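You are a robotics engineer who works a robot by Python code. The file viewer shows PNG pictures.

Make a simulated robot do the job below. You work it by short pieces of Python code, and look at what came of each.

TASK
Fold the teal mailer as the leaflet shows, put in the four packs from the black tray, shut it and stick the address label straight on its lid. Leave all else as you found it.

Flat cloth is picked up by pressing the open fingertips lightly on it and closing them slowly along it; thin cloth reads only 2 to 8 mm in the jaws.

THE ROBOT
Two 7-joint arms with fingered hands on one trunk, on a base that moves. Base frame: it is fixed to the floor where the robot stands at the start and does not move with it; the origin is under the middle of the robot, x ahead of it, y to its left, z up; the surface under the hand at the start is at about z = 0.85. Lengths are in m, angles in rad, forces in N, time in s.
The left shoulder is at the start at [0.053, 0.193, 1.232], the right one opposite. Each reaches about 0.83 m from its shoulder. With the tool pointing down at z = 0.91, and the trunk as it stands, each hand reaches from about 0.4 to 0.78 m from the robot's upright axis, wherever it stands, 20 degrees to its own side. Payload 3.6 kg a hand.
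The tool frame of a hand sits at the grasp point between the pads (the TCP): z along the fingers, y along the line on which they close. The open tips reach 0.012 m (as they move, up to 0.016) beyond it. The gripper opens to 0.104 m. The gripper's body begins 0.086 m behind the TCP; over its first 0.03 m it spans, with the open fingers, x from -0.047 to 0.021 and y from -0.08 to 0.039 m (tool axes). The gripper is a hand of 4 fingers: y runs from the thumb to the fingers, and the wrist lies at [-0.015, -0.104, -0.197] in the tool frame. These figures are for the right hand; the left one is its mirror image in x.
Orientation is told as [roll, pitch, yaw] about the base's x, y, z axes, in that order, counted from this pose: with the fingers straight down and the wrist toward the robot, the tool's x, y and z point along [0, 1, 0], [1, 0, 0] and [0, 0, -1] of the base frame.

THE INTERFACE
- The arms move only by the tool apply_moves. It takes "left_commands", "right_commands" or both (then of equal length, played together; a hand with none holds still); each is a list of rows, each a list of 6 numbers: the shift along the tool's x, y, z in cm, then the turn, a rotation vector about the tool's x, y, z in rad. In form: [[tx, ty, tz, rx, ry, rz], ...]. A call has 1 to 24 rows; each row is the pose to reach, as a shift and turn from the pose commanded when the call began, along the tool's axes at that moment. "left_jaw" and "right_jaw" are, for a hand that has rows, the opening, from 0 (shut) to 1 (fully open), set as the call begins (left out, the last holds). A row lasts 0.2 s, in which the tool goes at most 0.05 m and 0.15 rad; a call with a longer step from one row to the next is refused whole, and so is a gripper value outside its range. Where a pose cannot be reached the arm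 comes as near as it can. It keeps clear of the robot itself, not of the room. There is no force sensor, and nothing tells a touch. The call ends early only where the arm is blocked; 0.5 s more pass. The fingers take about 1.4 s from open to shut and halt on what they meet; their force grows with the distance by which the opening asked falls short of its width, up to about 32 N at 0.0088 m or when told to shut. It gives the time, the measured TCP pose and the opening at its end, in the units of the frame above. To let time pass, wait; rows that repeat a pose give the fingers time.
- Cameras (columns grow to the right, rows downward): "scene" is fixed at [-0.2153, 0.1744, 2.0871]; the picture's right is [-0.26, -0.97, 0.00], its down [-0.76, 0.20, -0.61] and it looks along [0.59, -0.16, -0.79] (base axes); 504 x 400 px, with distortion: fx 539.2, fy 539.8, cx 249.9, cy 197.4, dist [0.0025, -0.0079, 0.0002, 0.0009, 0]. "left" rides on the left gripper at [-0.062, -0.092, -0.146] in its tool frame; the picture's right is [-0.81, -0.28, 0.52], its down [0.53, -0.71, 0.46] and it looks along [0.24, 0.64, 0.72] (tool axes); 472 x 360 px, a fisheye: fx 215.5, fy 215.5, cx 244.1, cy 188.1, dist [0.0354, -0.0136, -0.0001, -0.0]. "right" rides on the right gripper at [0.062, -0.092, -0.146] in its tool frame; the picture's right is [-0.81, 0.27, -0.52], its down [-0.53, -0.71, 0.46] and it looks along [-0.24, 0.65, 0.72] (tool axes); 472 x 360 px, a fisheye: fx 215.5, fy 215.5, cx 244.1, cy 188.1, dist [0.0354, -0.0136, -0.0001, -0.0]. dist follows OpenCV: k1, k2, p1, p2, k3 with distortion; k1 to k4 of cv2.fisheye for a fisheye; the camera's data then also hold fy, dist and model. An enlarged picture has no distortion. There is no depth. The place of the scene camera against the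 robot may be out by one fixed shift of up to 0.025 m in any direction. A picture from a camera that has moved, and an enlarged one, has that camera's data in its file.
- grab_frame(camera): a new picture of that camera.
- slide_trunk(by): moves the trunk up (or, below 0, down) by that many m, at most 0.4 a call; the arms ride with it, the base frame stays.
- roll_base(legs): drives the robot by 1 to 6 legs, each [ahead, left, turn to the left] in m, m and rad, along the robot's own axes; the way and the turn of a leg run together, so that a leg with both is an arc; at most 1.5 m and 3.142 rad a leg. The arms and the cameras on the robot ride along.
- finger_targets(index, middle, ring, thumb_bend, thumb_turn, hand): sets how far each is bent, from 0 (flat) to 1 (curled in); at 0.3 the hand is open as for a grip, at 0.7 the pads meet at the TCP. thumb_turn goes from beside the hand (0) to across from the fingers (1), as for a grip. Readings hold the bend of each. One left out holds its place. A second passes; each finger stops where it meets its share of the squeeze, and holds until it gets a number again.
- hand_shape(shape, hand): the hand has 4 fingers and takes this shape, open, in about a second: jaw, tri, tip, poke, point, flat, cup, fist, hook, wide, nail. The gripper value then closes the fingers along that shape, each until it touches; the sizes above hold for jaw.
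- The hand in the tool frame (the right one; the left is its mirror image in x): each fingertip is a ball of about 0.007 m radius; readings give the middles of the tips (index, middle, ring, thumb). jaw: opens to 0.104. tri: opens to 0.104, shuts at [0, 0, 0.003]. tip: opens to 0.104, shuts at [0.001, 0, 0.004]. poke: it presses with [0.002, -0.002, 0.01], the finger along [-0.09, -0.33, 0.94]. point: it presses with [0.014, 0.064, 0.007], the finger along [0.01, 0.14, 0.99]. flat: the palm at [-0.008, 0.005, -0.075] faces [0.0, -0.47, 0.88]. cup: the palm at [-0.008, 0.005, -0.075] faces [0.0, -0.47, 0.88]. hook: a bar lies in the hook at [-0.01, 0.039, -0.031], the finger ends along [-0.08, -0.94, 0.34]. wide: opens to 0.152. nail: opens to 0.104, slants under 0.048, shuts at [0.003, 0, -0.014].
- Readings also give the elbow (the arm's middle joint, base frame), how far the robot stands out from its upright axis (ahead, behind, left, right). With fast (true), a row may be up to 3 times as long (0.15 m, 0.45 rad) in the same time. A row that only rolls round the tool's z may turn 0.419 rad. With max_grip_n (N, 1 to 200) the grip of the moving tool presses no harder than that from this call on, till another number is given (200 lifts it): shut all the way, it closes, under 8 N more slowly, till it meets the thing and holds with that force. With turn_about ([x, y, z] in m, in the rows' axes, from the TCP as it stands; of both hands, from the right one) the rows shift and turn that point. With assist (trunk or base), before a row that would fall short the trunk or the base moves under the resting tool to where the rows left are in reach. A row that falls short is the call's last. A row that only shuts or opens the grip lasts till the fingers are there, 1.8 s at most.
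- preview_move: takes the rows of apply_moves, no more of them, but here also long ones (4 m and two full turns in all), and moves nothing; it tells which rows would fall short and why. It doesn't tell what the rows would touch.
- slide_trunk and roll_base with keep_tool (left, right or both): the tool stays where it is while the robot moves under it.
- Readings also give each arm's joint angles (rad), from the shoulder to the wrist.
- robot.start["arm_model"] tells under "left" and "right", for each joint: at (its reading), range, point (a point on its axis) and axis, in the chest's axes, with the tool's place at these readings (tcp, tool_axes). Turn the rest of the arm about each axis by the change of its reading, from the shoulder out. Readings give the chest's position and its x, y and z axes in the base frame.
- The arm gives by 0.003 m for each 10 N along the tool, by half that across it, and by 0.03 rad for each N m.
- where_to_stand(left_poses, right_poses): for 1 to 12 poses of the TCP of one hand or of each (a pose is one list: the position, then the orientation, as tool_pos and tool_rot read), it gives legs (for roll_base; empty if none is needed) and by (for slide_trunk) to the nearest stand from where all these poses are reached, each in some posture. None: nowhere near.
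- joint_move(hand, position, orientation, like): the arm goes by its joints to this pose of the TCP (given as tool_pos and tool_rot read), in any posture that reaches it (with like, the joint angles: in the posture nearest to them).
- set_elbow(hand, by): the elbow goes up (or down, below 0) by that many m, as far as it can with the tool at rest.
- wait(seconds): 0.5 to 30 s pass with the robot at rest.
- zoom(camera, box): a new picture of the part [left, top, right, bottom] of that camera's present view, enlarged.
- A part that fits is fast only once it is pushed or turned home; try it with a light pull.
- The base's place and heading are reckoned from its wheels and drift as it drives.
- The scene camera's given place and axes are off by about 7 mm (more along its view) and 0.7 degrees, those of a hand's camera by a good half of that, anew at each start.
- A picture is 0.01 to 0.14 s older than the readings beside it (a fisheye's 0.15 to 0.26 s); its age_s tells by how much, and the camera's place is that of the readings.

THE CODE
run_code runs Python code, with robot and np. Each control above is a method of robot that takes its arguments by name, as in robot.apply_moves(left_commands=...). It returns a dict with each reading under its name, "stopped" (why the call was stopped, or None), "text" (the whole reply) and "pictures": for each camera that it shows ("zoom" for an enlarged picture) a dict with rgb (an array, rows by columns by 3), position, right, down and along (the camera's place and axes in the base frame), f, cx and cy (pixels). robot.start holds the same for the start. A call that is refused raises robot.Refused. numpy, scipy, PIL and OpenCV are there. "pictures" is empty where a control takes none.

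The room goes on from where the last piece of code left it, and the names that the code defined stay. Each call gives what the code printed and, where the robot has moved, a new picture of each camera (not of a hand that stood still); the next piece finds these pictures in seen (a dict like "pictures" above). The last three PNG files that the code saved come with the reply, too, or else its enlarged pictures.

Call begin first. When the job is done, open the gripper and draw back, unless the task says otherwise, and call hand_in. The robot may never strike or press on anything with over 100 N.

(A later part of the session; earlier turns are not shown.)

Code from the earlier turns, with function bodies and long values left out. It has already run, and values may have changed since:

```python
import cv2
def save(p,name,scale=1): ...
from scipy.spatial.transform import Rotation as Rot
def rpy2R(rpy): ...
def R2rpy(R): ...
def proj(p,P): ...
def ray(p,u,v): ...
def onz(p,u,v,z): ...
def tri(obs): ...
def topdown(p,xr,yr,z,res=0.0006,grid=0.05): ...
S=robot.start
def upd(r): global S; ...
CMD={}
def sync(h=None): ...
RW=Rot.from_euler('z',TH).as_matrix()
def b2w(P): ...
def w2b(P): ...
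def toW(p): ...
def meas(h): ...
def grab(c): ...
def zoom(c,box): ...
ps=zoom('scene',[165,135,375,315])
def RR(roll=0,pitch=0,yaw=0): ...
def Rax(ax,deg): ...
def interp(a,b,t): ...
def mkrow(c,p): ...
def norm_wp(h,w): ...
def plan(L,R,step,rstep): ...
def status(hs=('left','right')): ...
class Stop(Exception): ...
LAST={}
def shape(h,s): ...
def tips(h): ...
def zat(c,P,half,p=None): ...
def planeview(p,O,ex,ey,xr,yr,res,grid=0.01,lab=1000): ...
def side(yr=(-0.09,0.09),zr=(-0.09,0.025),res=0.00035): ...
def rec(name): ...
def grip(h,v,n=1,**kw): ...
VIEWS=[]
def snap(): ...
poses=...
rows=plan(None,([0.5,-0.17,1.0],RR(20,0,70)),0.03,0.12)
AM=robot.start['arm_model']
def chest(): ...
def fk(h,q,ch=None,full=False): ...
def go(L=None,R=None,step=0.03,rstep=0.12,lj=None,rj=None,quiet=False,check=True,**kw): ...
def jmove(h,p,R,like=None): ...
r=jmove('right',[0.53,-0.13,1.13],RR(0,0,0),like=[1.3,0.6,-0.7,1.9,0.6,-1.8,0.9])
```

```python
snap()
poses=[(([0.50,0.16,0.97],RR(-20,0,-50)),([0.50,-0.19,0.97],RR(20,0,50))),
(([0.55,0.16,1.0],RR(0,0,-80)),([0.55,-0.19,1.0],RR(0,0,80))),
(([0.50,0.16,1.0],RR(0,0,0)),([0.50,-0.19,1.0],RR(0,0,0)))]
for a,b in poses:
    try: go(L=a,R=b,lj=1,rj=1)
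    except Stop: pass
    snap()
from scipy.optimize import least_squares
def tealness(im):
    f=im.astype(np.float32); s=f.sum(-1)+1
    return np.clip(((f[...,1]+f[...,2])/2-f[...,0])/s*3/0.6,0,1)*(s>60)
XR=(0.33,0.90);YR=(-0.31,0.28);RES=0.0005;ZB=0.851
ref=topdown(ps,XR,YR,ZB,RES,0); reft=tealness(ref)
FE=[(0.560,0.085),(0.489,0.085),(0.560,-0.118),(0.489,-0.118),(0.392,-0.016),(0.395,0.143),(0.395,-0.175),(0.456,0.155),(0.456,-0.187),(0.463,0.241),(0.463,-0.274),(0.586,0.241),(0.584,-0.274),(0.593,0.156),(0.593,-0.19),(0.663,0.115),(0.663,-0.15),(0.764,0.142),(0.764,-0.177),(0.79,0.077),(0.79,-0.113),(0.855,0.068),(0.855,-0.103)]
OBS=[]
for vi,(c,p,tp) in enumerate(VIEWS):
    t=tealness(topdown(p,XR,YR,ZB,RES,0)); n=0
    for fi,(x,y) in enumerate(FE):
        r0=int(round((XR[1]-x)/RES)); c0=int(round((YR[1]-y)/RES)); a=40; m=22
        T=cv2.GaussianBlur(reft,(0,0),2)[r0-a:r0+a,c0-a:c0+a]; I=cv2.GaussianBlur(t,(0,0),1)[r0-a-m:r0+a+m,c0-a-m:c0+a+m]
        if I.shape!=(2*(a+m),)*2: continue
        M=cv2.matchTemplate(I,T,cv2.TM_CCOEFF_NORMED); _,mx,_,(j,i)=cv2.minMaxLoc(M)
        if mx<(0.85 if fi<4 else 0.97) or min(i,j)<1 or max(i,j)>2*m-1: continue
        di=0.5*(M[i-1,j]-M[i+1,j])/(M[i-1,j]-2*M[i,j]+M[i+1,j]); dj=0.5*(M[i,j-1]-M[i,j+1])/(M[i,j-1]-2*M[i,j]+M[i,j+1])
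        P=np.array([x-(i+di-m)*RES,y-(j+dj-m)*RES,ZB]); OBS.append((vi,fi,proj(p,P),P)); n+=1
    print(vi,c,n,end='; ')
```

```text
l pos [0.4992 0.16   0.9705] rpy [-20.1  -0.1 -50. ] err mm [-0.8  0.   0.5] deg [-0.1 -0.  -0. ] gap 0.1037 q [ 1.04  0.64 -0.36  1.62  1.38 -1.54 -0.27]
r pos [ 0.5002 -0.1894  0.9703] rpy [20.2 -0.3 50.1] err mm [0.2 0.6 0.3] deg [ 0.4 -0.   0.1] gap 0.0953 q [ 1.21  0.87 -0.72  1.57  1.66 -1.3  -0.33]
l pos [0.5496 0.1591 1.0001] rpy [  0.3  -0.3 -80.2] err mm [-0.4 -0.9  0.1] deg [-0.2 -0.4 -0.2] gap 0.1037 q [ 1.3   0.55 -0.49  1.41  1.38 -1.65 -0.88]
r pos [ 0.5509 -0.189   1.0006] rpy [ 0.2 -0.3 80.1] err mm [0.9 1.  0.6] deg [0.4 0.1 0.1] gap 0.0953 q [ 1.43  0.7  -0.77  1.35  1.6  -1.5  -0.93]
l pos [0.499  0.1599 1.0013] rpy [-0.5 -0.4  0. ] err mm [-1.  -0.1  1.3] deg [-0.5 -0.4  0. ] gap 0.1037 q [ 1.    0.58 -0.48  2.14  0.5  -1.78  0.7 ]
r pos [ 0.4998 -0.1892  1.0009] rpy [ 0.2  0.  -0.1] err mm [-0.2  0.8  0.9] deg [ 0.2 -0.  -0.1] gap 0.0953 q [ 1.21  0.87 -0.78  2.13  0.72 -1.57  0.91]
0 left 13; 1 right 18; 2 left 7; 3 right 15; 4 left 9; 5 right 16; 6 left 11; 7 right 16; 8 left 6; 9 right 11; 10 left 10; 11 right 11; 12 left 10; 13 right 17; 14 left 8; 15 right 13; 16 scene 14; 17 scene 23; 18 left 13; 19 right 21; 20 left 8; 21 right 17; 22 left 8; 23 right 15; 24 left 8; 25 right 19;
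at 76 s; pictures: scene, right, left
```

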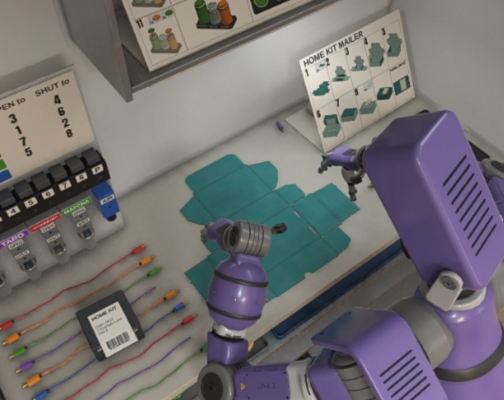

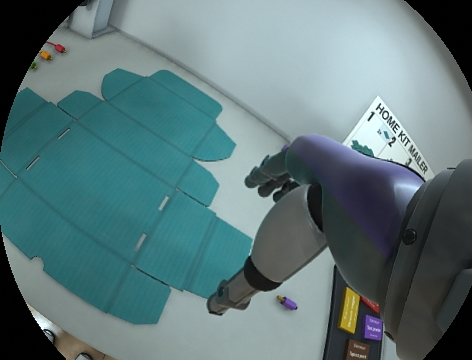

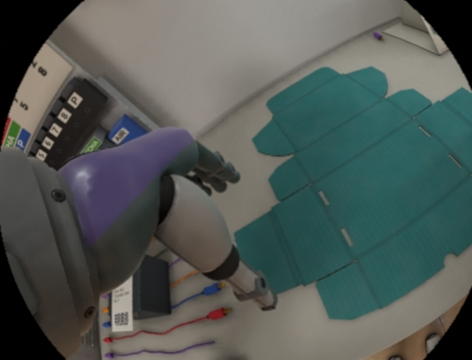

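```python
def corr(p,x):
    A=np.array([p['right'],p['down'],p['along']]).T
    q=dict(p); q['position']=p['position']+A@x[:3]; B=A@Rot.from_rotvec(x[3:6]).as_matrix()
    q['right'],q['down'],q['along']=B.T; return q
ci={'left':0,'right':1,'scene':2}; nF=len(FE); nV=len(VIEWS)
byv={}
for vi,fi,uv,P in OBS: byv.setdefault(vi,[]).append((fi,uv))
def res(x,freez=False):
    cams=x[:18].reshape(3,6); z=x[18]; F=x[19:19+3*nF].reshape(nF,3).copy(); dz=F[:,2].copy(); F[:,2]+=z; vv=x[19+3*nF:].reshape(nV,6)
    out=[]
    for vi,l in byv.items():
        c,p,_=VIEWS[vi]; q=corr(p,cams[ci[c]]+(vv[vi] if c!='scene' else 0))
        out.append(((proj(q,F[[f for f,_ in l]])-np.array([u for _,u in l]))/(0.4 if c!='scene' else 0.6)).ravel())
    out.append((cams/np.array([[.004]*3+[.007]*3]*2+[[.012]*3+[.012]*3])).ravel())
    out.append((vv/np.array([.0005]*3+[.0015]*3)).ravel()); out.append(dz/0.002)
    return np.concatenate(out)
x0=np.concatenate([np.zeros(18),[0.851],np.c_[np.array(FE),np.zeros(nF)].ravel(),np.zeros(6*nV)])
sol=least_squares(res,x0,loss='soft_l1',x_scale=0.001,max_nfev=25)
x=sol.x; print(x[:18].reshape(3,6)); print('z',x[18]); r_=res(x); print(np.median(np.abs(r_[:2*len(OBS)]))*0.4)
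print(np.c_[np.array(FE),(x[19:19+3*nF].reshape(nF,3)-np.c_[np.array(FE),np.zeros(nF)])*1000])
print(np.std(x[19+3*nF:].reshape(nV,6),0))
cov=np.linalg.inv(sol.jac.T@sol.jac); print(np.sqrt(np.diag(cov))[:19])
```

```text
[[ 0.0008 -0.0002  0.0066 -0.0069  0.0019 -0.0134]
 [ 0.0014 -0.0012  0.0062  0.0024  0.0094  0.0061]
 [-0.0091 -0.0118 -0.0013 -0.003   0.0042 -0.0025]]
z 0.8528037377591101
0.1048091534361788
[[ 0.56    0.085   7.9109 -2.1723 -0.7272]
 [ 0.489   0.085   7.4034 -2.0753 -0.835 ]
 [ 0.56   -0.118   7.2705 -2.8501  0.0235]
 [ 0.489  -0.118   7.9734 -3.0022 -0.1976]
 [ 0.392  -0.016   7.0712 -3.0994 -0.2616]
 [ 0.395   0.143   7.2109 -1.8985  0.2495]
 [ 0.395  -0.175   7.196  -4.0505 -0.0306]
 [ 0.456   0.155   7.4794 -1.9625 -0.092 ]
 [ 0.456  -0.187   7.1785 -3.9194 -0.0991]
 [ 0.463   0.241   7.2719 -1.7781 -0.    ]
 [ 0.463  -0.274   6.9835 -3.9748  0.495 ]
 [ 0.586   0.241   7.0937 -1.511   0.432 ]
 [ 0.584  -0.274   7.6753 -3.9778 -0.1075]
 [ 0.593   0.156   7.4643 -2.2833  0.122 ]
 [ 0.593  -0.19    7.7011 -3.3322  0.0926]
 [ 0.663   0.115   7.0437 -2.6809  0.9606]
 [ 0.663  -0.15    8.2734 -3.9083 -1.4629]
 [ 0.764   0.142   6.9152 -1.8054  0.3171]
 [ 0.764  -0.177   7.3235 -2.6153  0.207 ]
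 [ 0.79    0.077   6.9678 -1.7644  0.0366]
 [ 0.79   -0.113   7.3106 -2.5295  0.0693]
 [ 0.855   0.068   6.5019 -1.5035  0.5834]
 [ 0.855  -0.103   7.2693 -2.1705 -0.0192]]
[0.0003 0.0002 0.0003 0.0008 0.0008 0.0005]
[0.0007 0.0008 0.0007 0.0017 0.0018 0.0017 0.0006 0.0007 0.0006 0.0014 0.0014 0.0015 0.0038 0.0038 0.0025 0.0025 0.0025 0.0017 0.0008]
at 76 s; pictures: none, as the robot has not moved
```

```python
CAL={c:x[:18].reshape(3,6)[i].copy() for c,i in ci.items()}
_toW=toW
def toW(p,c=None):
    q=_toW(p)
    return corr(q,CAL[c]) if c else q
def grab(c): 
    r=robot.grab_frame(camera=c); return toW(r['pictures'][c],c)
def zoom(c,box):
    return toW(robot.zoom(camera=c,box=[int(round(b)) for b in box])['pictures']['zoom'],c)
def mark(p,pts,scale=1,rad=None,col=(255,0,0)):
    im=cv2.resize(p['rgb'],None,fx=scale,fy=scale,interpolation=cv2.INTER_CUBIC)
    for P in np.atleast_2d(pts):
        u,v=(proj(p,P)+0.5)*scale-0.5
        if abs(u)>5000 or abs(v)>5000: continue
        cv2.circle(im,(int(round(u)),int(round(v))),1,col,-1)
        if rad: cv2.circle(im,(int(round(u)),int(round(v))),int(round(rad*p['f']*scale/max(1e-3,(P-p['position'])@p['along']))),col,1)
    return im
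def wait(s=0.5): return upd(robot.wait(seconds=s))
def hcat(ims):
    H=max(i.shape[0] for i in ims); return np.hstack([np.pad(i,((0,H-i.shape[0]),(0,0),(0,0))) for i in ims])
def vcat(ims):
    H=max(i.shape[1] for i in ims); return np.vstack([np.pad(i,((0,0),(0,H-i.shape[1]),(0,0))) for i in ims])
shape('right','nail'); shape('left','nail')
go(L=([0.52,0.13,0.97],RR(0,0,-25)),R=([0.52,-0.10,0.93],RR(0,0,25)),lj=0.3,rj=0.3); wait(1)
T=np.vstack([tips('left')[[0,3]],tips('right')[[0,3]]]); print(T)
ims=[mark(zat(c,meas(h)[0]+[0,0,0.015],hf),T,1,0.007) for c,h,hf in [('left','left',45),('left','right',40),('right','right',45),('scene','right',35)]]
save(vcat([hcat(ims[:2]),hcat(ims[2:])]),'a.png')
```

```text
l pos [0.5198 0.1306 0.971 ] rpy [  0.   -0.4 -25.1] err mm [-0.2  0.6  1. ] deg [-0.2 -0.4 -0.1] gap 0.0362 q [ 1.    0.59 -0.52  1.98  0.72 -1.5   0.29]
r pos [ 0.5197 -0.1009  0.9296] rpy [-0.2  0.1 24.8] err mm [-0.3 -0.9 -0.4] deg [-0.2 -0.  -0.2] gap 0.0383 q [ 1.2   0.69 -0.94  1.92  0.73 -1.26  0.55]
[[ 0.5399  0.1196  0.9835]
 [ 0.4967  0.1387  0.9858]
 [ 0.54   -0.0899  0.9433]
 [ 0.4976 -0.1088  0.945 ]]
at 82 s; pictures: scene, right, left, a.png
```

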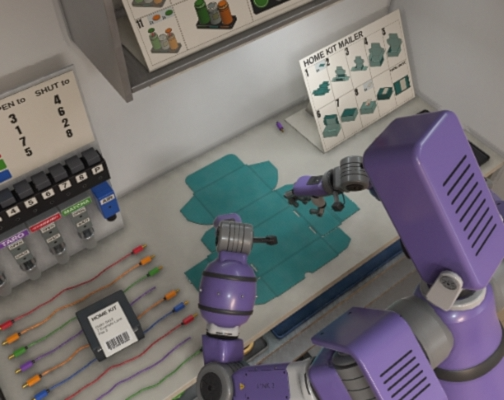

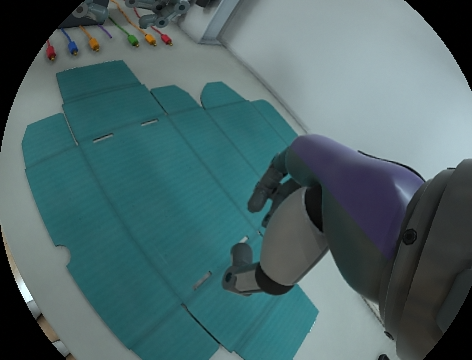

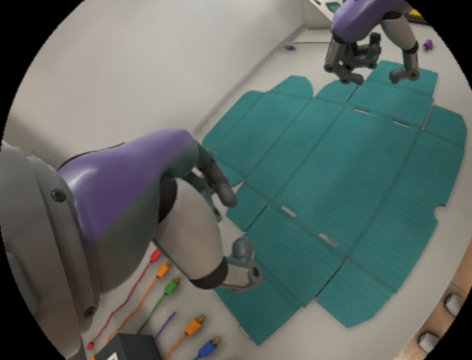

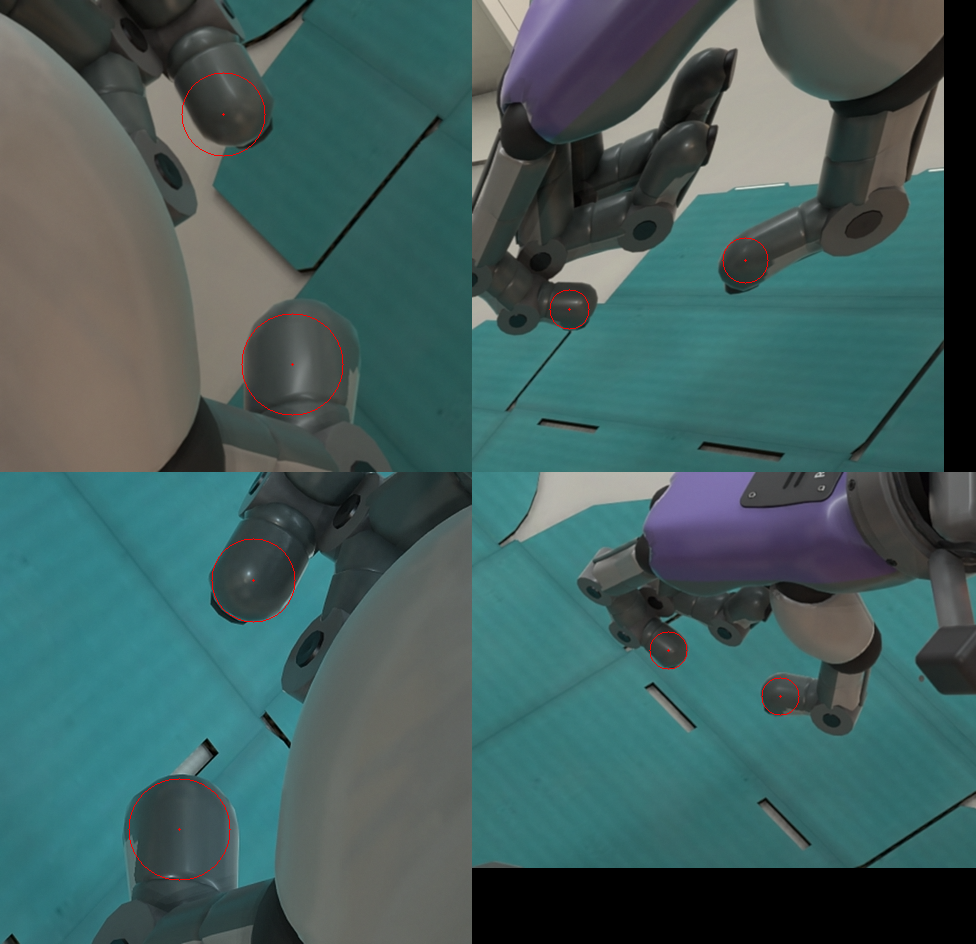

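```python
def ft(h,**k): return upd(robot.finger_targets(hand=h,**k))
go(L=([0.52,0.17,1.05],RR(-12,0,-25)),R=([0.54,-0.07,1.00],RR(30,0,20)))
ims=[]
grip('right',0.44); wait(0.7); rec('nail .44')
ft('right',index=0.0); wait(0.7); rec('index 0')
ft('right',index=1.0); wait(0.7); rec('index 1')
shape('right','nail'); grip('right',0.1); wait(0.7); ft('right',thumb_turn=0.0,thumb_bend=0.3); wait(0.7); rec('thumb aside')
save(np.vstack([np.hstack(ims[i:i+2]) for i in (0,2)]),'a.png')
psc=corr(ps,CAL['scene'])
save(topdown(psc,(0.37,0.89),(-0.30,0.26),0.8528,0.0005,0.02),'b.png')
```

```text
l pos [0.5188 0.1702 1.0514] rpy [-12.   -0.3 -25. ] err mm [-1.2  0.2  1.4] deg [-0.1 -0.3 -0. ] gap 0.031 q [ 1.11  0.66 -0.31  1.9   1.08 -1.61  0.26]
r pos [ 0.5401 -0.0702  1.0006] rpy [30.1  0.3 20. ] err mm [ 0.1 -0.2  0.6] deg [-0.   0.4  0. ] gap 0.0312 q [ 1.2   0.66 -0.72  1.74  1.2  -1.16  0.55]
nail .44 0.0454 [0.61, 0.93, 0.95, 0.4, 1.0] [[0.0019, 0.0302, -0.0141], [-0.0096, -0.0037, -0.0471], [-0.0244, -0.0067, -0.0566], [0.001, -0.0311, -0.0144]]
index 0 0.0968 [0.16, 0.93, 0.95, 0.4, 1.0] [[0.0093, 0.0816, -0.0149], [-0.0096, -0.0037, -0.0471], [-0.0244, -0.0067, -0.0566], [0.001, -0.0311, -0.0144]]
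index 1 0.0114 [0.79, 0.93, 0.95, 0.4, 1.0] [[0.0057, -0.0047, -0.0129], [-0.0096, -0.0037, -0.0471], [-0.0244, -0.0067, -0.0566], [0.001, -0.0311, -0.0144]]
thumb aside 0.082 [0.74, 0.93, 0.95, 0.34, 0.5] [[0.0034, 0.0127, -0.0137], [-0.0096, -0.0037, -0.0471], [-0.025, -0.0072, -0.0543], [0.0724, -0.0553, -0.0216]]
at 95 s; pictures: scene, right, left, a.png, b.png
```

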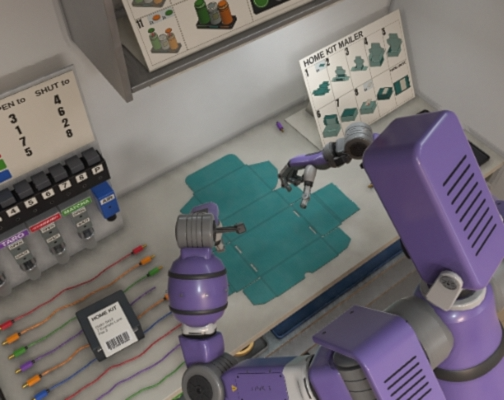

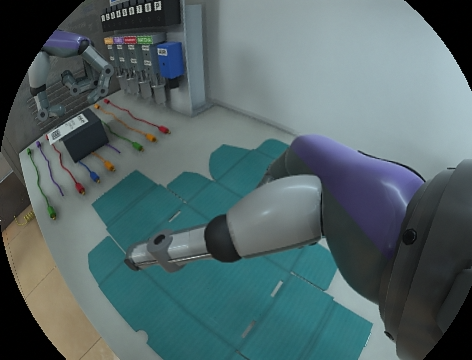

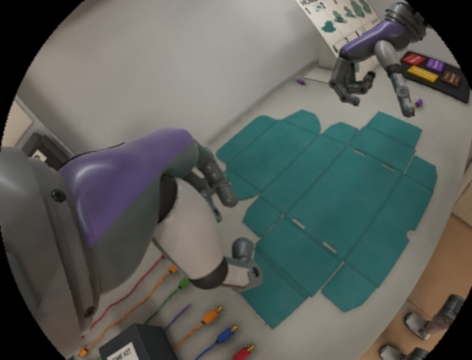

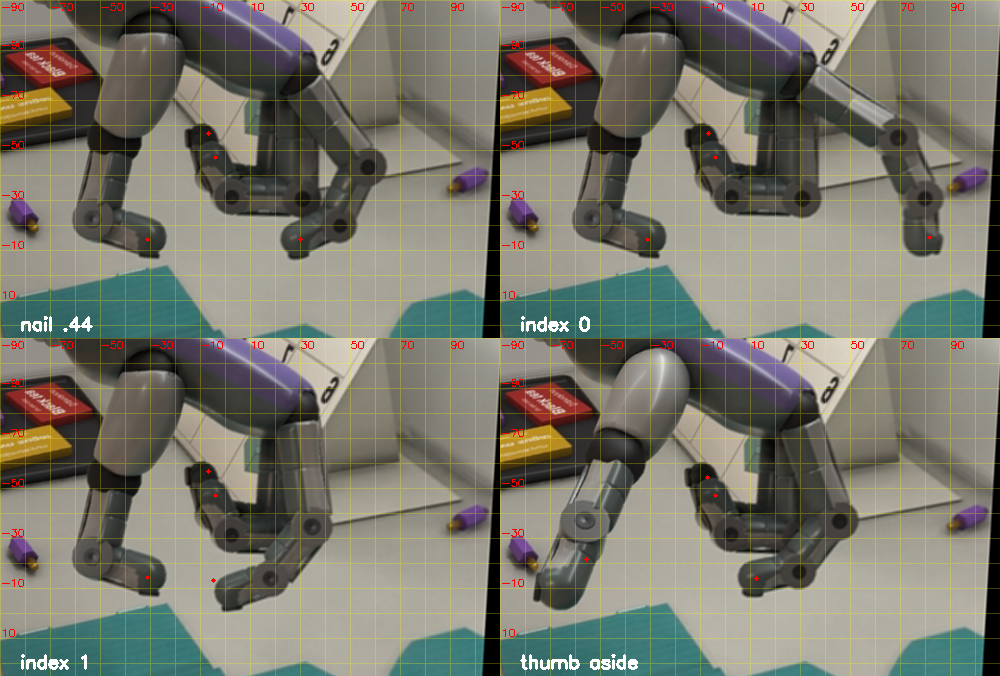

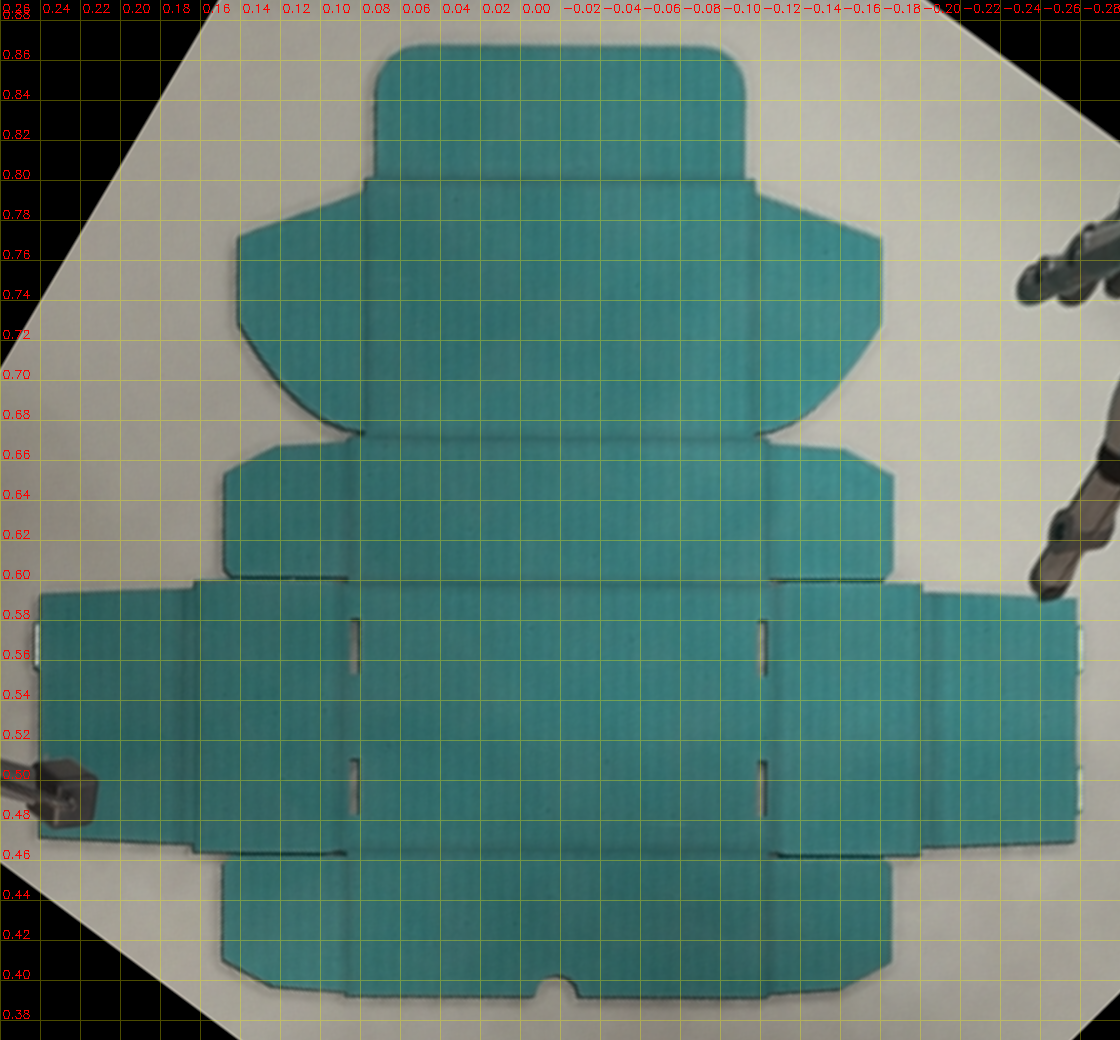

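```python
shape('right','nail'); grip('right',0.44); wait(0.7)
p,R=meas('right'); z=zat('left',p+R@[0,0,-0.015],32)
im=planeview(z,p+R[:,0]*0.002,R[:,1],R[:,2],(-0.065,0.06),(-0.035,0.0),0.000125,0.005)
for t in S['right_fingertips']: cv2.circle(im,(int((t[1]+0.065)/0.000125),int((t[2]+0.035)/0.000125)),56,(255,0,0),1)
save(im,'a.png')
ft('right',index=0.0)
shape('left','jaw')
go(L=([0.56,0.045,0.90],RR(0,0,-20)),R=([0.42,-0.09,0.92],RR(0,-2,0)),lj=0.5); wait(0.7)
print(tips('left'),tips('right'))
```

```text
l pos [0.5594 0.0437 0.9012] rpy [ -0.1   0.  -20. ] err mm [-0.6 -1.3  1.2] deg [-0.1  0.   0. ] gap 0.0513 q [ 1.04  0.34 -0.71  1.69  0.44 -1.37  0.41]
r pos [ 0.4195 -0.0889  0.9186] rpy [ 0.2 -2.3 -0.1] err mm [-0.5  1.1 -1.4] deg [ 0.2 -0.3 -0.1] gap 0.1121 q [ 1.02  0.67 -1.05  2.32  0.28 -1.7   1.19]
[[0.5871 0.0271 0.8978]
 [0.5941 0.0433 0.897 ]
 [0.6001 0.0595 0.901 ]
 [0.5273 0.0562 0.8981]] [[ 0.5156 -0.0781  0.9473]
 [ 0.415  -0.0972  0.9654]
 [ 0.4105 -0.1136  0.9726]
 [ 0.3884 -0.0875  0.9321]]
at 104 s; pictures: scene, right, left, a.png
```

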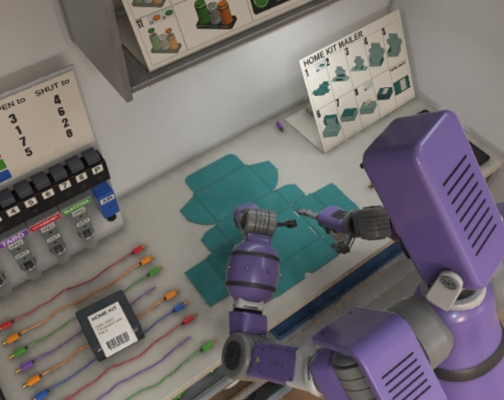

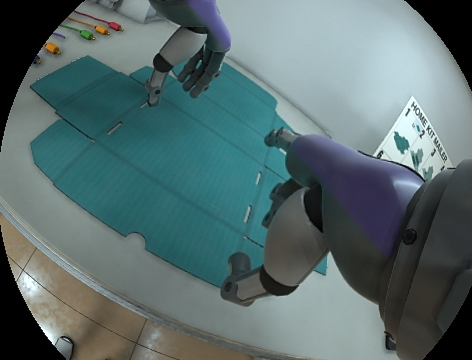

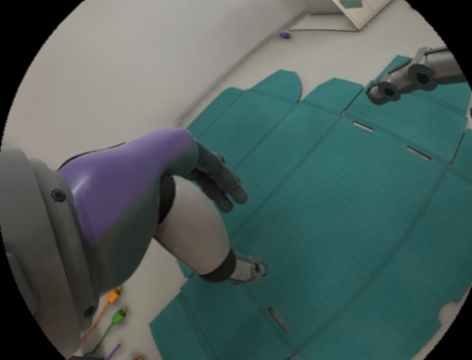

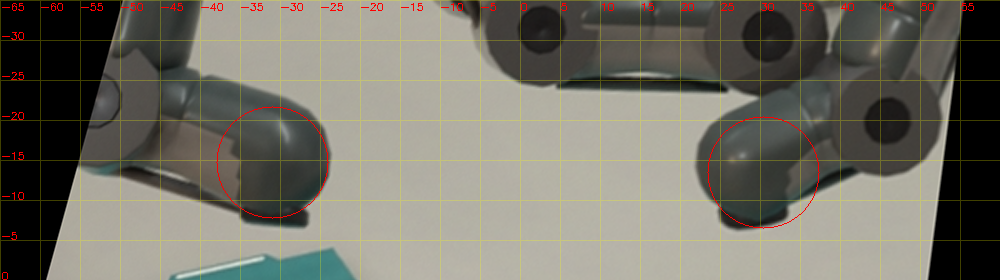

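```python
def tipl(h,i): return np.array(S[h+'_fingertips'][i])
def at(tl,P,R): return (np.asarray(P,float)-R@tl,R)
TT=tipl('right',3).copy(); print(TT)
go(L=([0.548,0.045,0.872],RR(0,0,-20)),R=at(TT,[0.379,-0.075,0.870],RR(0,-2,0)))
for zl,zr in [(0.866,0.862),(0.864,0.860),(0.862,0.858),(0.860,0.8565)]:
    go(L=([0.548,0.045,zl],None),R=at(TT,[0.379,-0.075,zr],RR(0,-2,0)),step=0.004)
    print(tips('left')[:,2],tips('right')[3],tipl('right',3))
save(hcat([zat('right',tips('right')[3],35),zat('left',tips('right')[3],25)]),'a.png')
```

```text
[ 0.0011 -0.0309 -0.0147]
l pos [0.5471 0.0455 0.8733] rpy [ -0.1  -0.1 -20. ] err mm [-0.9  0.5  1.3] deg [-0.1 -0.1  0. ] gap 0.0513 q [ 0.98  0.35 -0.72  1.7   0.41 -1.31  0.42]
r pos [ 0.4094 -0.075   0.8587] rpy [ 0.1 -2.2 -0. ] err mm [-1.   1.1  2.3] deg [ 0.1 -0.2 -0. ] gap 0.1121 q [ 0.93  0.64 -1.15  2.21  0.12 -1.57  1.24]
l pos [0.5485 0.0446 0.8664] rpy [ -0.2   0.  -20. ] err mm [ 0.5 -0.4  0.4] deg [-0.2  0.1  0. ] gap 0.0513 q [ 0.97  0.35 -0.73  1.69  0.4  -1.3   0.42]
r pos [ 0.4113 -0.0765  0.8487] rpy [ 0.1 -2.2 -0.1] err mm [ 0.9 -0.4  0.3] deg [ 0.1 -0.2 -0.1] gap 0.1121 q [ 0.92  0.64 -1.16  2.2   0.1  -1.54  1.24]
[0.8628 0.862  0.866  0.8631] [ 0.3799 -0.0754  0.8622] [ 0.0011 -0.0309 -0.0147]
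l pos [0.5484 0.0459 0.864 ] rpy [ -0.2   0.  -20. ] err mm [0.4 0.9 0. ] deg [-0.2  0.1  0. ] gap 0.0513 q [ 0.97  0.35 -0.73  1.68  0.4  -1.29  0.42]
r pos [ 0.4115 -0.0746  0.8473] rpy [ 0.1 -2.2 -0. ] err mm [1.1 1.5 0.9] deg [ 0.1 -0.2 -0. ] gap 0.1121 q [ 0.92  0.64 -1.16  2.19  0.1  -1.53  1.24]
[0.8604 0.8596 0.8636 0.8607] [ 0.3801 -0.0735  0.8608] [ 0.0011 -0.0309 -0.0147]
l pos [0.5486 0.0459 0.8637] rpy [ -0.2  -0.1 -20. ] err mm [0.6 0.9 1.7] deg [-0.2  0.   0. ] gap 0.0513 q [ 0.97  0.35 -0.73  1.68  0.4  -1.29  0.42]
r pos [ 0.4117 -0.0748  0.8437] rpy [-0.1 -2.2 -0. ] err mm [ 1.3  1.3 -0.7] deg [-0.1 -0.2 -0. ] gap 0.1121 q [ 0.91  0.64 -1.16  2.18  0.1  -1.53  1.24]
[0.8602 0.8593 0.8633 0.8604] [ 0.3802 -0.0737  0.8572] [ 0.0011 -0.0309 -0.0147]
l pos [0.5488 0.0457 0.8636] rpy [ -0.2  -0.1 -20. ] err mm [0.8 0.7 3.6] deg [-0.2  0.   0. ] gap 0.0519 q [ 0.97  0.35 -0.73  1.68  0.4  -1.29  0.42]
r pos [ 0.4112 -0.0746  0.8434] rpy [ 0.  -2.1 -0.1] err mm [0.8 1.5 0.5] deg [-0.  -0.1 -0.1] gap 0.1123 q [ 0.91  0.64 -1.16  2.18  0.1  -1.53  1.24]
[0.8593 0.8592 0.8632 0.8603] [ 0.3812 -0.0742  0.857 ] [ 0.0004 -0.0295 -0.0147]
Traceback (most recent call last):
  File "code20", line 9, in <module>
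    save(hcat([zat('right',tips('right')[3],35),zat('left',tips('right')[3],25)]),'a.png')
                                                ~~~^^^^^^^^^^^^^^^^^^^^^^^^^^^^
  File "code9", line 61, in zat
    return zoom(c,[max(0,u-half),max(0,v-half*H/W_),min(W_,u+half),min(H,v+half*H/W_)])
  File "code17", line 10, in zoom
    return toW(robot.zoom(camera=c,box=[int(round(b)) for b in box])['pictures']['zoom'],c)
               ~~~~~~~~~~^^^^^^^^^^^^^^^^^^^^^^^^^^^^^^^^^^^^^^^^^^^
Refused: 481 is not a number from 0 to 472
at 107 s; pictures: scene, right, left, 189_zoom.png
```

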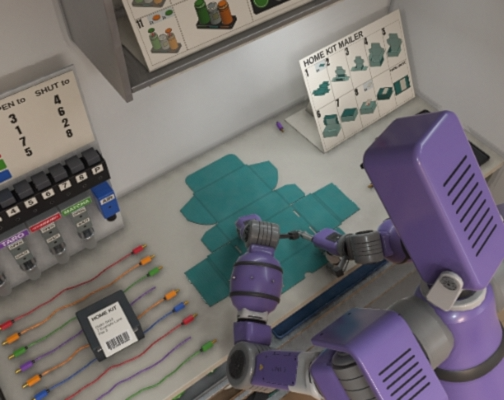

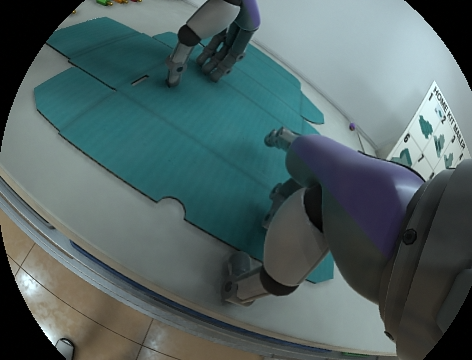

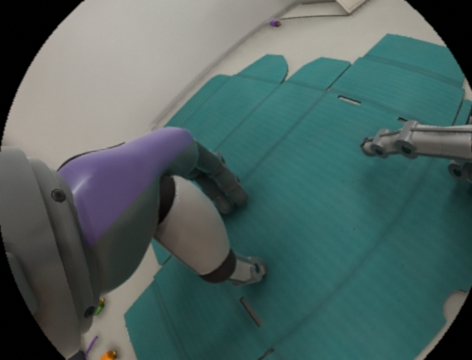

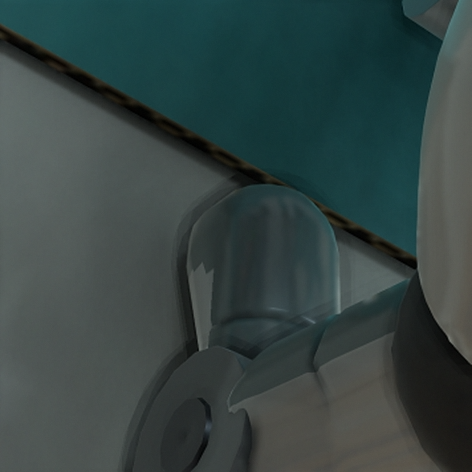

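```python
def zat(c,P,half,p=None):
    p=p or grab(c); u,v=proj(p,P); H,W_=p['rgb'].shape[:2]; hv=half*H/W_
    u=np.clip(u,half,W_-half); v=np.clip(v,hv,H-hv)
    return zoom(c,[u-half,v-hv,u+half,v+hv])
def rgb(p): return p['rgb'] if isinstance(p,dict) else p
ims=[]
Rr=RR(0,-2,0)
for xx,zz in [(0.384,0.856),(0.387,0.856),(0.390,0.856),(0.3905,0.862)]:
    go(R=at(TT,[xx,-0.075,zz],Rr),step=0.002,quiet=True)
    print(tips('right')[3],tipl('right',3),meas('right')[0]-CMD['right'][0])
    ims.append(rgb(zat('right',tips('right')[3],35)))
save(vcat([hcat(ims[:2]),hcat(ims[2:])]),'a.png')
```

```text
[ 0.3839 -0.0759  0.8585] [-0.0002 -0.0295 -0.0152] [-0.0015  0.0005  0.0019]
[ 0.3863 -0.075   0.8578] [-0.0002 -0.0295 -0.0152] [-0.0021  0.0013  0.0012]
[ 0.3881 -0.0748  0.8589] [ 0.0001 -0.0304 -0.0153] [-0.0024  0.0013  0.0022]
[ 0.3909 -0.0762  0.8614] [ 0.0006 -0.03   -0.0148] [-0.0004 -0.0007 -0.0006]
at 111 s; pictures: scene, right, a.png
```

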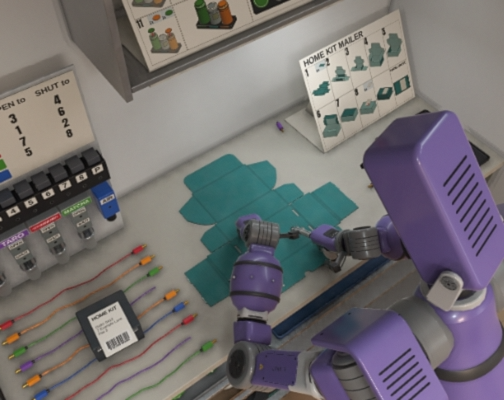

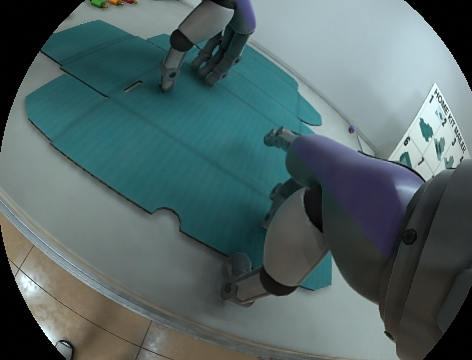

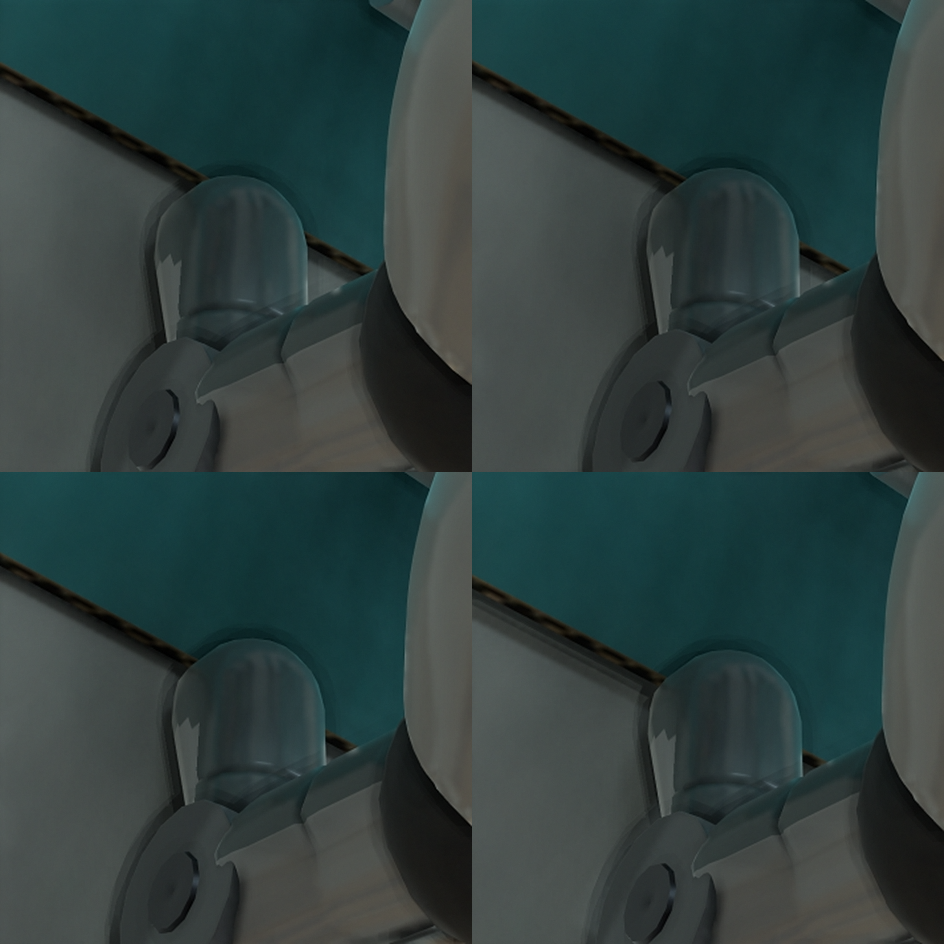

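```python
def arcp(th,r=0.0725,off=(-0.0005,0.006),y=-0.075):
    t=np.radians(th); return [0.464-r*np.cos(t)+off[0],y,0.851+r*np.sin(t)+off[1]]
go(R=[at(TT,arcp(t),Rr) for t in (7,10,13,16,19,22,25)],step=0.005)
print(tips('right')[3],tipl('right',3))
save(hcat([rgb(zat('right',tips('right')[3],60)),rgb(zoom('scene',[165,135,375,315]))]),'a.png')
```

```text
r pos [ 0.4279 -0.0762  0.8754] rpy [ 0.1 -2.2 -0.1] err mm [-1.3 -0.1  1.4] deg [ 0.1 -0.2 -0.1] gap 0.1128 q [ 0.99  0.63 -1.12  2.19  0.19 -1.58  1.21]
[ 0.3974 -0.0755  0.889 ] [ 0.0006 -0.03   -0.0148]
at 113 s; pictures: scene, right, a.png
```

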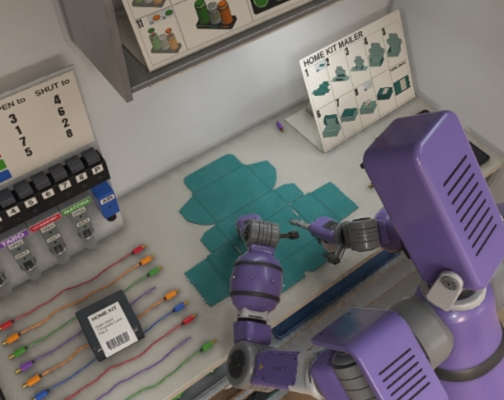

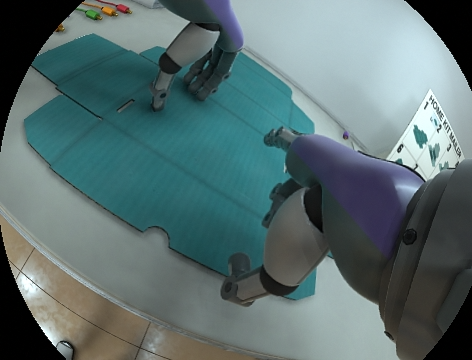

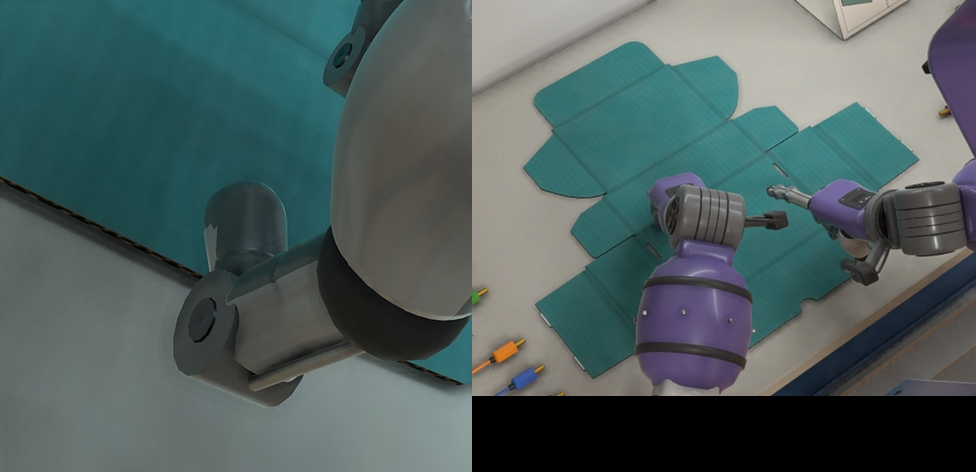

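```python
A_,B_=0.0673,0.1073
PAN={}
def addp(n,par,hp,ax,poly): PAN[n]=(par,np.array(list(hp)+[0.]),np.array(list(ax)+[0.]),np.array([list(p)+[0.] for p in poly]))
addp('floor',None,(0,0),(0,1),[(-A_,-B_),(-A_,B_),(A_,B_),(A_,-B_)])
addp('F','floor',(-A_,0),(0,1),[(-A_,0.105),(-0.1397,0.105),(-0.1397,0.011),(-0.132,0.008),(-0.129,0),(-0.132,-0.008),(-0.1397,-0.011),(-0.1397,-0.105),(-A_,-0.105)])
addp('B','floor',(A_,0),(0,-1),[(A_,0.105),(0.1398,0.105),(0.1398,-0.105),(A_,-0.105)])
addp('lid','B',(0.1398,0),(0,-1),[(0.1398,0.097),(0.2698,0.097),(0.2698,-0.097),(0.1398,-0.097)])
addp('T','lid',(0.2698,0),(0,-1),[(0.2698,0.0925),(0.315,0.0925),(0.330,0.086),(0.3365,0.071),(0.3365,-0.071),(0.330,-0.086),(0.315,-0.0925),(0.2698,-0.0925)])
for s,n in ((1,'l'),(-1,'r')):
    m=lambda L:[(a,b*s) for a,b in L]
    addp('eF'+n,'F',(0,0.1045*s),(s,0),m([(-0.0695,0.1045),(-0.0695,0.163),(-0.073,0.167),(-0.121,0.167),(-0.135,0.142),(-0.1375,0.1045)]))
    addp('eB'+n,'B',(0,0.1045*s),(s,0),m([(0.0695,0.1045),(0.0695,0.163),(0.073,0.167),(0.121,0.167),(0.135,0.142),(0.1375,0.1045)]))
    addp('S'+n,'floor',(0,B_*s),(s,0),m([(-0.068,B_),(-0.068,0.1805),(0.068,0.1805),(0.068,B_)]))
    addp('M'+n,'S'+n,(0,0.1805*s),(s,0),m([(-0.064,0.1805),(-0.064,0.187),(0.064,0.187),(0.064,0.1805)]))
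    addp('I'+n,'M'+n,(0,0.187*s),(s,0),m([(-0.064,0.187),(-0.061,0.259),(-0.047,0.259),(-0.047,0.262),(-0.024,0.262),(-0.024,0.259),(0.024,0.259),(0.024,0.262),(0.047,0.262),(0.047,0.259),(0.061,0.259),(0.064,0.187)]))
    addp('D'+n,'lid',(0,0.0955*s),(s,0),m([(0.142,0.0955),(0.146,0.113),(0.156,0.130),(0.174,0.146),(0.196,0.161),(0.240,0.161),(0.262,0.0955)]))
ANG={n:0. for n in PAN if n!='floor'}; BX=dict(x=0.5312,y=-0.0188,yaw=0.,z=0.8515,pitch=0.,roll=0.)
def ptf(n,ang=None,bx=None):
    ang=ang or ANG; bx=bx or BX
    par,hp,ax,_=PAN[n]
    if par is None: return Rax('z',bx['yaw'])@Rax('y',bx['pitch'])@Rax('x',bx['roll']),np.array([bx['x'],bx['y'],bx['z']])
    R,t=ptf(par,ang,bx); Ri=Rax(ax,ang[n]); return R@Ri,R@(hp-Ri@hp)+t
def PP(n,u,v,w=0,bx=None,**a):
    R,t=ptf(n,{**ANG,**a},bx); return R@np.array([u,v,w])+t
def BP(u,v,w=0): return PP('floor',u,v,w)
def BR(roll=0,pitch=0,yaw=0): return Rax('z',BX['yaw'])@RR(roll,pitch,yaw)
SLOTS=[np.array([(a*0.0215,b*0.1,0),(a*0.0495,b*0.1,0),(a*0.0495,b*0.104,0),(a*0.0215,b*0.104,0)]) for a in (1,-1) for b in (1,-1)]
def dens(poly,d=0.004):
    out=[]
    for a,b in zip(poly,np.roll(poly,-1,0)):
        k=max(1,int(np.linalg.norm(b-a)/d)); out+=[a+(b-a)*i/k for i in range(k)]
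    return np.array(out)
def over(p,scale=1.5,names=None,ang=None,bx=None):
    im=cv2.resize(p['rgb'],None,fx=scale,fy=scale,interpolation=cv2.INTER_CUBIC)
    for n in (names or PAN):
        R,t=ptf(n,ang,bx)
        for poly in [PAN[n][3]]+(SLOTS if n=='floor' else []):
            for u,v in (proj(p,dens(poly)@R.T+t)+0.5)*scale-0.5:
                if 0<=u<im.shape[1]-1 and 0<=v<im.shape[0]-1: im[int(v):int(v)+2,int(u):int(u)+2]=(255,60,60) if n[0] not in 'eD' else (255,255,0)
    return im
def gradimg(p,sig):
    g=np.log(p['rgb'].astype(np.float32)+15); g=cv2.GaussianBlur(g,(0,0),sig)
    return [cv2.Sobel(g,cv2.CV_32F,1,0),cv2.Sobel(g,cv2.CV_32F,0,1)]
from scipy.optimize import minimize
from scipy.ndimage import map_coordinates
def escore(pics,G,names,ang,bx):
    tot=0
    for p,(gx,gy) in zip(pics,G):
        H,W_=gx.shape[:2]
        for n in names:
            R,t=ptf(n,ang,bx)
            for D in DENS[n]:
                uv=proj(p,D@R.T+t); tg=np.roll(uv,-1,0)-uv; tg/=np.linalg.norm(tg,axis=1,keepdims=True)+1e-9
                ok=(uv[:,0]>2)&(uv[:,0]<W_-3)&(uv[:,1]>2)&(uv[:,1]<H-3)
                if not ok.any(): continue
                mx=uv[ok,0].astype(np.float32)[None];my=uv[ok,1].astype(np.float32)[None]
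                a=cv2.remap(gx,mx,my,1)[0];b=cv2.remap(gy,mx,my,1)[0]
                nn=np.linalg.norm(a*-tg[ok,1:2]+b*tg[ok,0:1],axis=1); tt=np.linalg.norm(a*tg[ok,0:1]+b*tg[ok,1:2],axis=1)
                tot+=np.sum(np.sqrt(np.clip(nn-tt,0,1.5)+0.01))
    return tot
DENS={n:[dens(q,0.003) for q in [PAN[n][3]]+(SLOTS if n=='floor' else [])] for n in PAN}
def fit(pics,keys,names,sigs=(4,1.5),apply=True):
    sc={'x':0.002,'y':0.002,'yaw':0.8,'z':0.002,'pitch':1,'roll':1}
    s=np.array([sc.get(k,3) for k in keys]); x=np.array([BX[k] if k in BX else ANG[k] for k in keys])/s
    def unpack(x):
        a=dict(ANG);b=dict(BX)
        for k,v in zip(keys,x*s): (b if k in b else a)[k]=float(v)
        return a,b
    for sg in sigs:
        G=[gradimg(p,sg) for p in pics]; G=[[g*sg for g in gg] for gg in G]
        o=minimize(lambda x:-escore(pics,G,names,*unpack(x)),x,method='Nelder-Mead',options=dict(initial_simplex=np.vstack([x,x+np.eye(len(x))*sg/3]),xatol=0.05,fatol=0.05,maxfev=250)); x=o.x
    a,b=unpack(x)
    if apply: ANG.update(a);BX.update(b)
    print({k:round(float(v),4) for k,v in zip(keys,x*s)})
def scan(pics,key,rng,names=None,apply=True,sig=1.5):
    G=[gradimg(p,sig) for p in pics]; names=names or [key]
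    sc=np.array([escore(pics,G,names,{**ANG,key:v},BX) for v in rng]); i=int(np.argmax(sc))
    if apply: ANG[key]=float(rng[i])
    print(key,rng[i],'score %.0f med %.0f'%(sc[i],np.median(sc)))
def SC(): return zoom('scene',[160,120,380,320])
s_=SC(); pr=grab('right'); pl=grab('left')
fit([s_],['x','y','yaw'],[n for n in PAN if n not in('F','eFl','eFr')])
scan([s_,pr,pl],'F',np.arange(-2,30,0.5),['F','eFl','eFr'])
save(hcat([over(s_),over(pr)]),'a.png')
```

```text
{'x': 0.5371, 'y': -0.0162, 'yaw': 0.4784}
F -2.0 score 360 med 255
at 113 s; pictures: a.png
```

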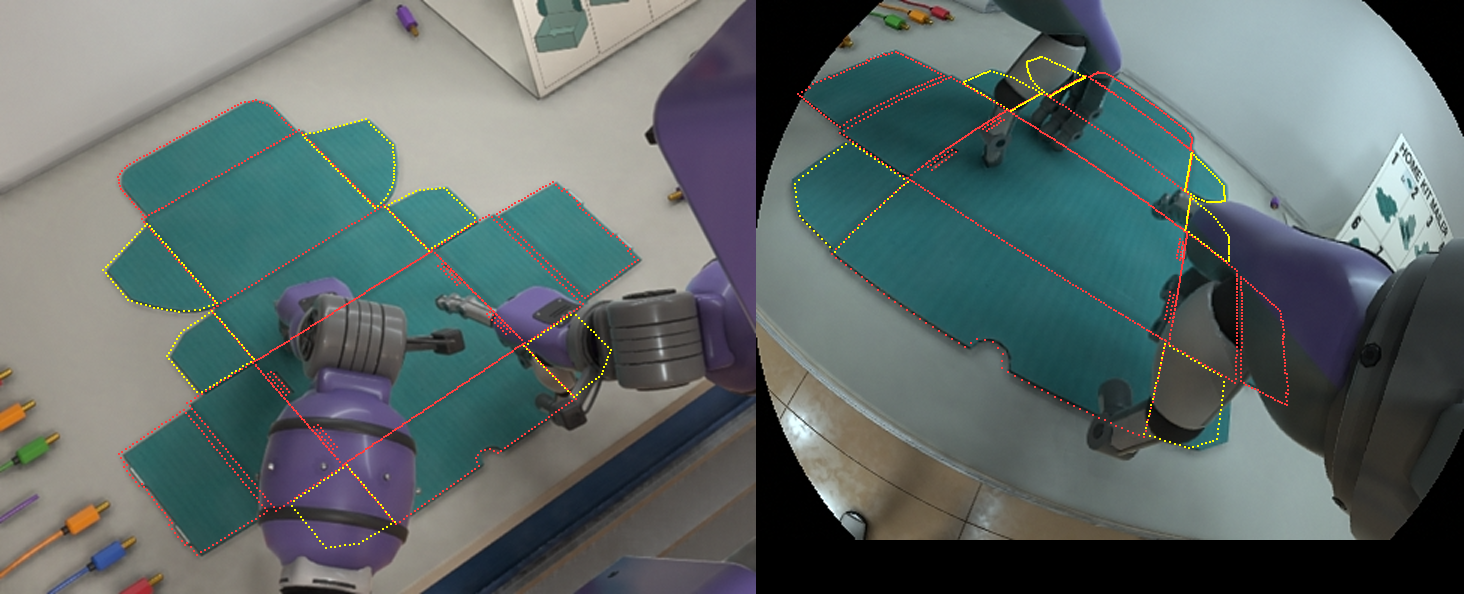

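```python
ANG['F']=0
status(); print(tips('left'),S['left_fingertips'])
save(hcat([mark(zat('right',tips('left').mean(0),35),tips('left'),1.3,0.007),over(zat('right',BP(-0.14,0.05),50),1.3)]),'a.png')
```

```text
l pos [0.5494 0.0441 0.8647] rpy [ -0.1  -0.2 -20.1] err mm [ 1.4 -0.9  4.7] deg [-0.2 -0.1 -0.1] gap 0.0517 q [ 0.97  0.35 -0.73  1.68  0.4  -1.29  0.41]
r pos [ 0.4279 -0.0762  0.8754] rpy [ 0.1 -2.2 -0.1] err mm [-1.3 -0.1  1.4] deg [ 0.1 -0.2 -0.1] gap 0.1128 q [ 0.99  0.63 -1.12  2.19  0.19 -1.58  1.21]
[[0.5785 0.027  0.8603]
 [0.5843 0.043  0.8604]
 [0.5904 0.0591 0.8644]
 [0.5179 0.0555 0.861 ]] [[-0.0061, 0.0332, 0.0045], [0.011, 0.0332, 0.0044], [0.0282, 0.0333, 0.0003], [-0.0002, -0.0335, 0.0036]]
at 113 s; pictures: a.png
```

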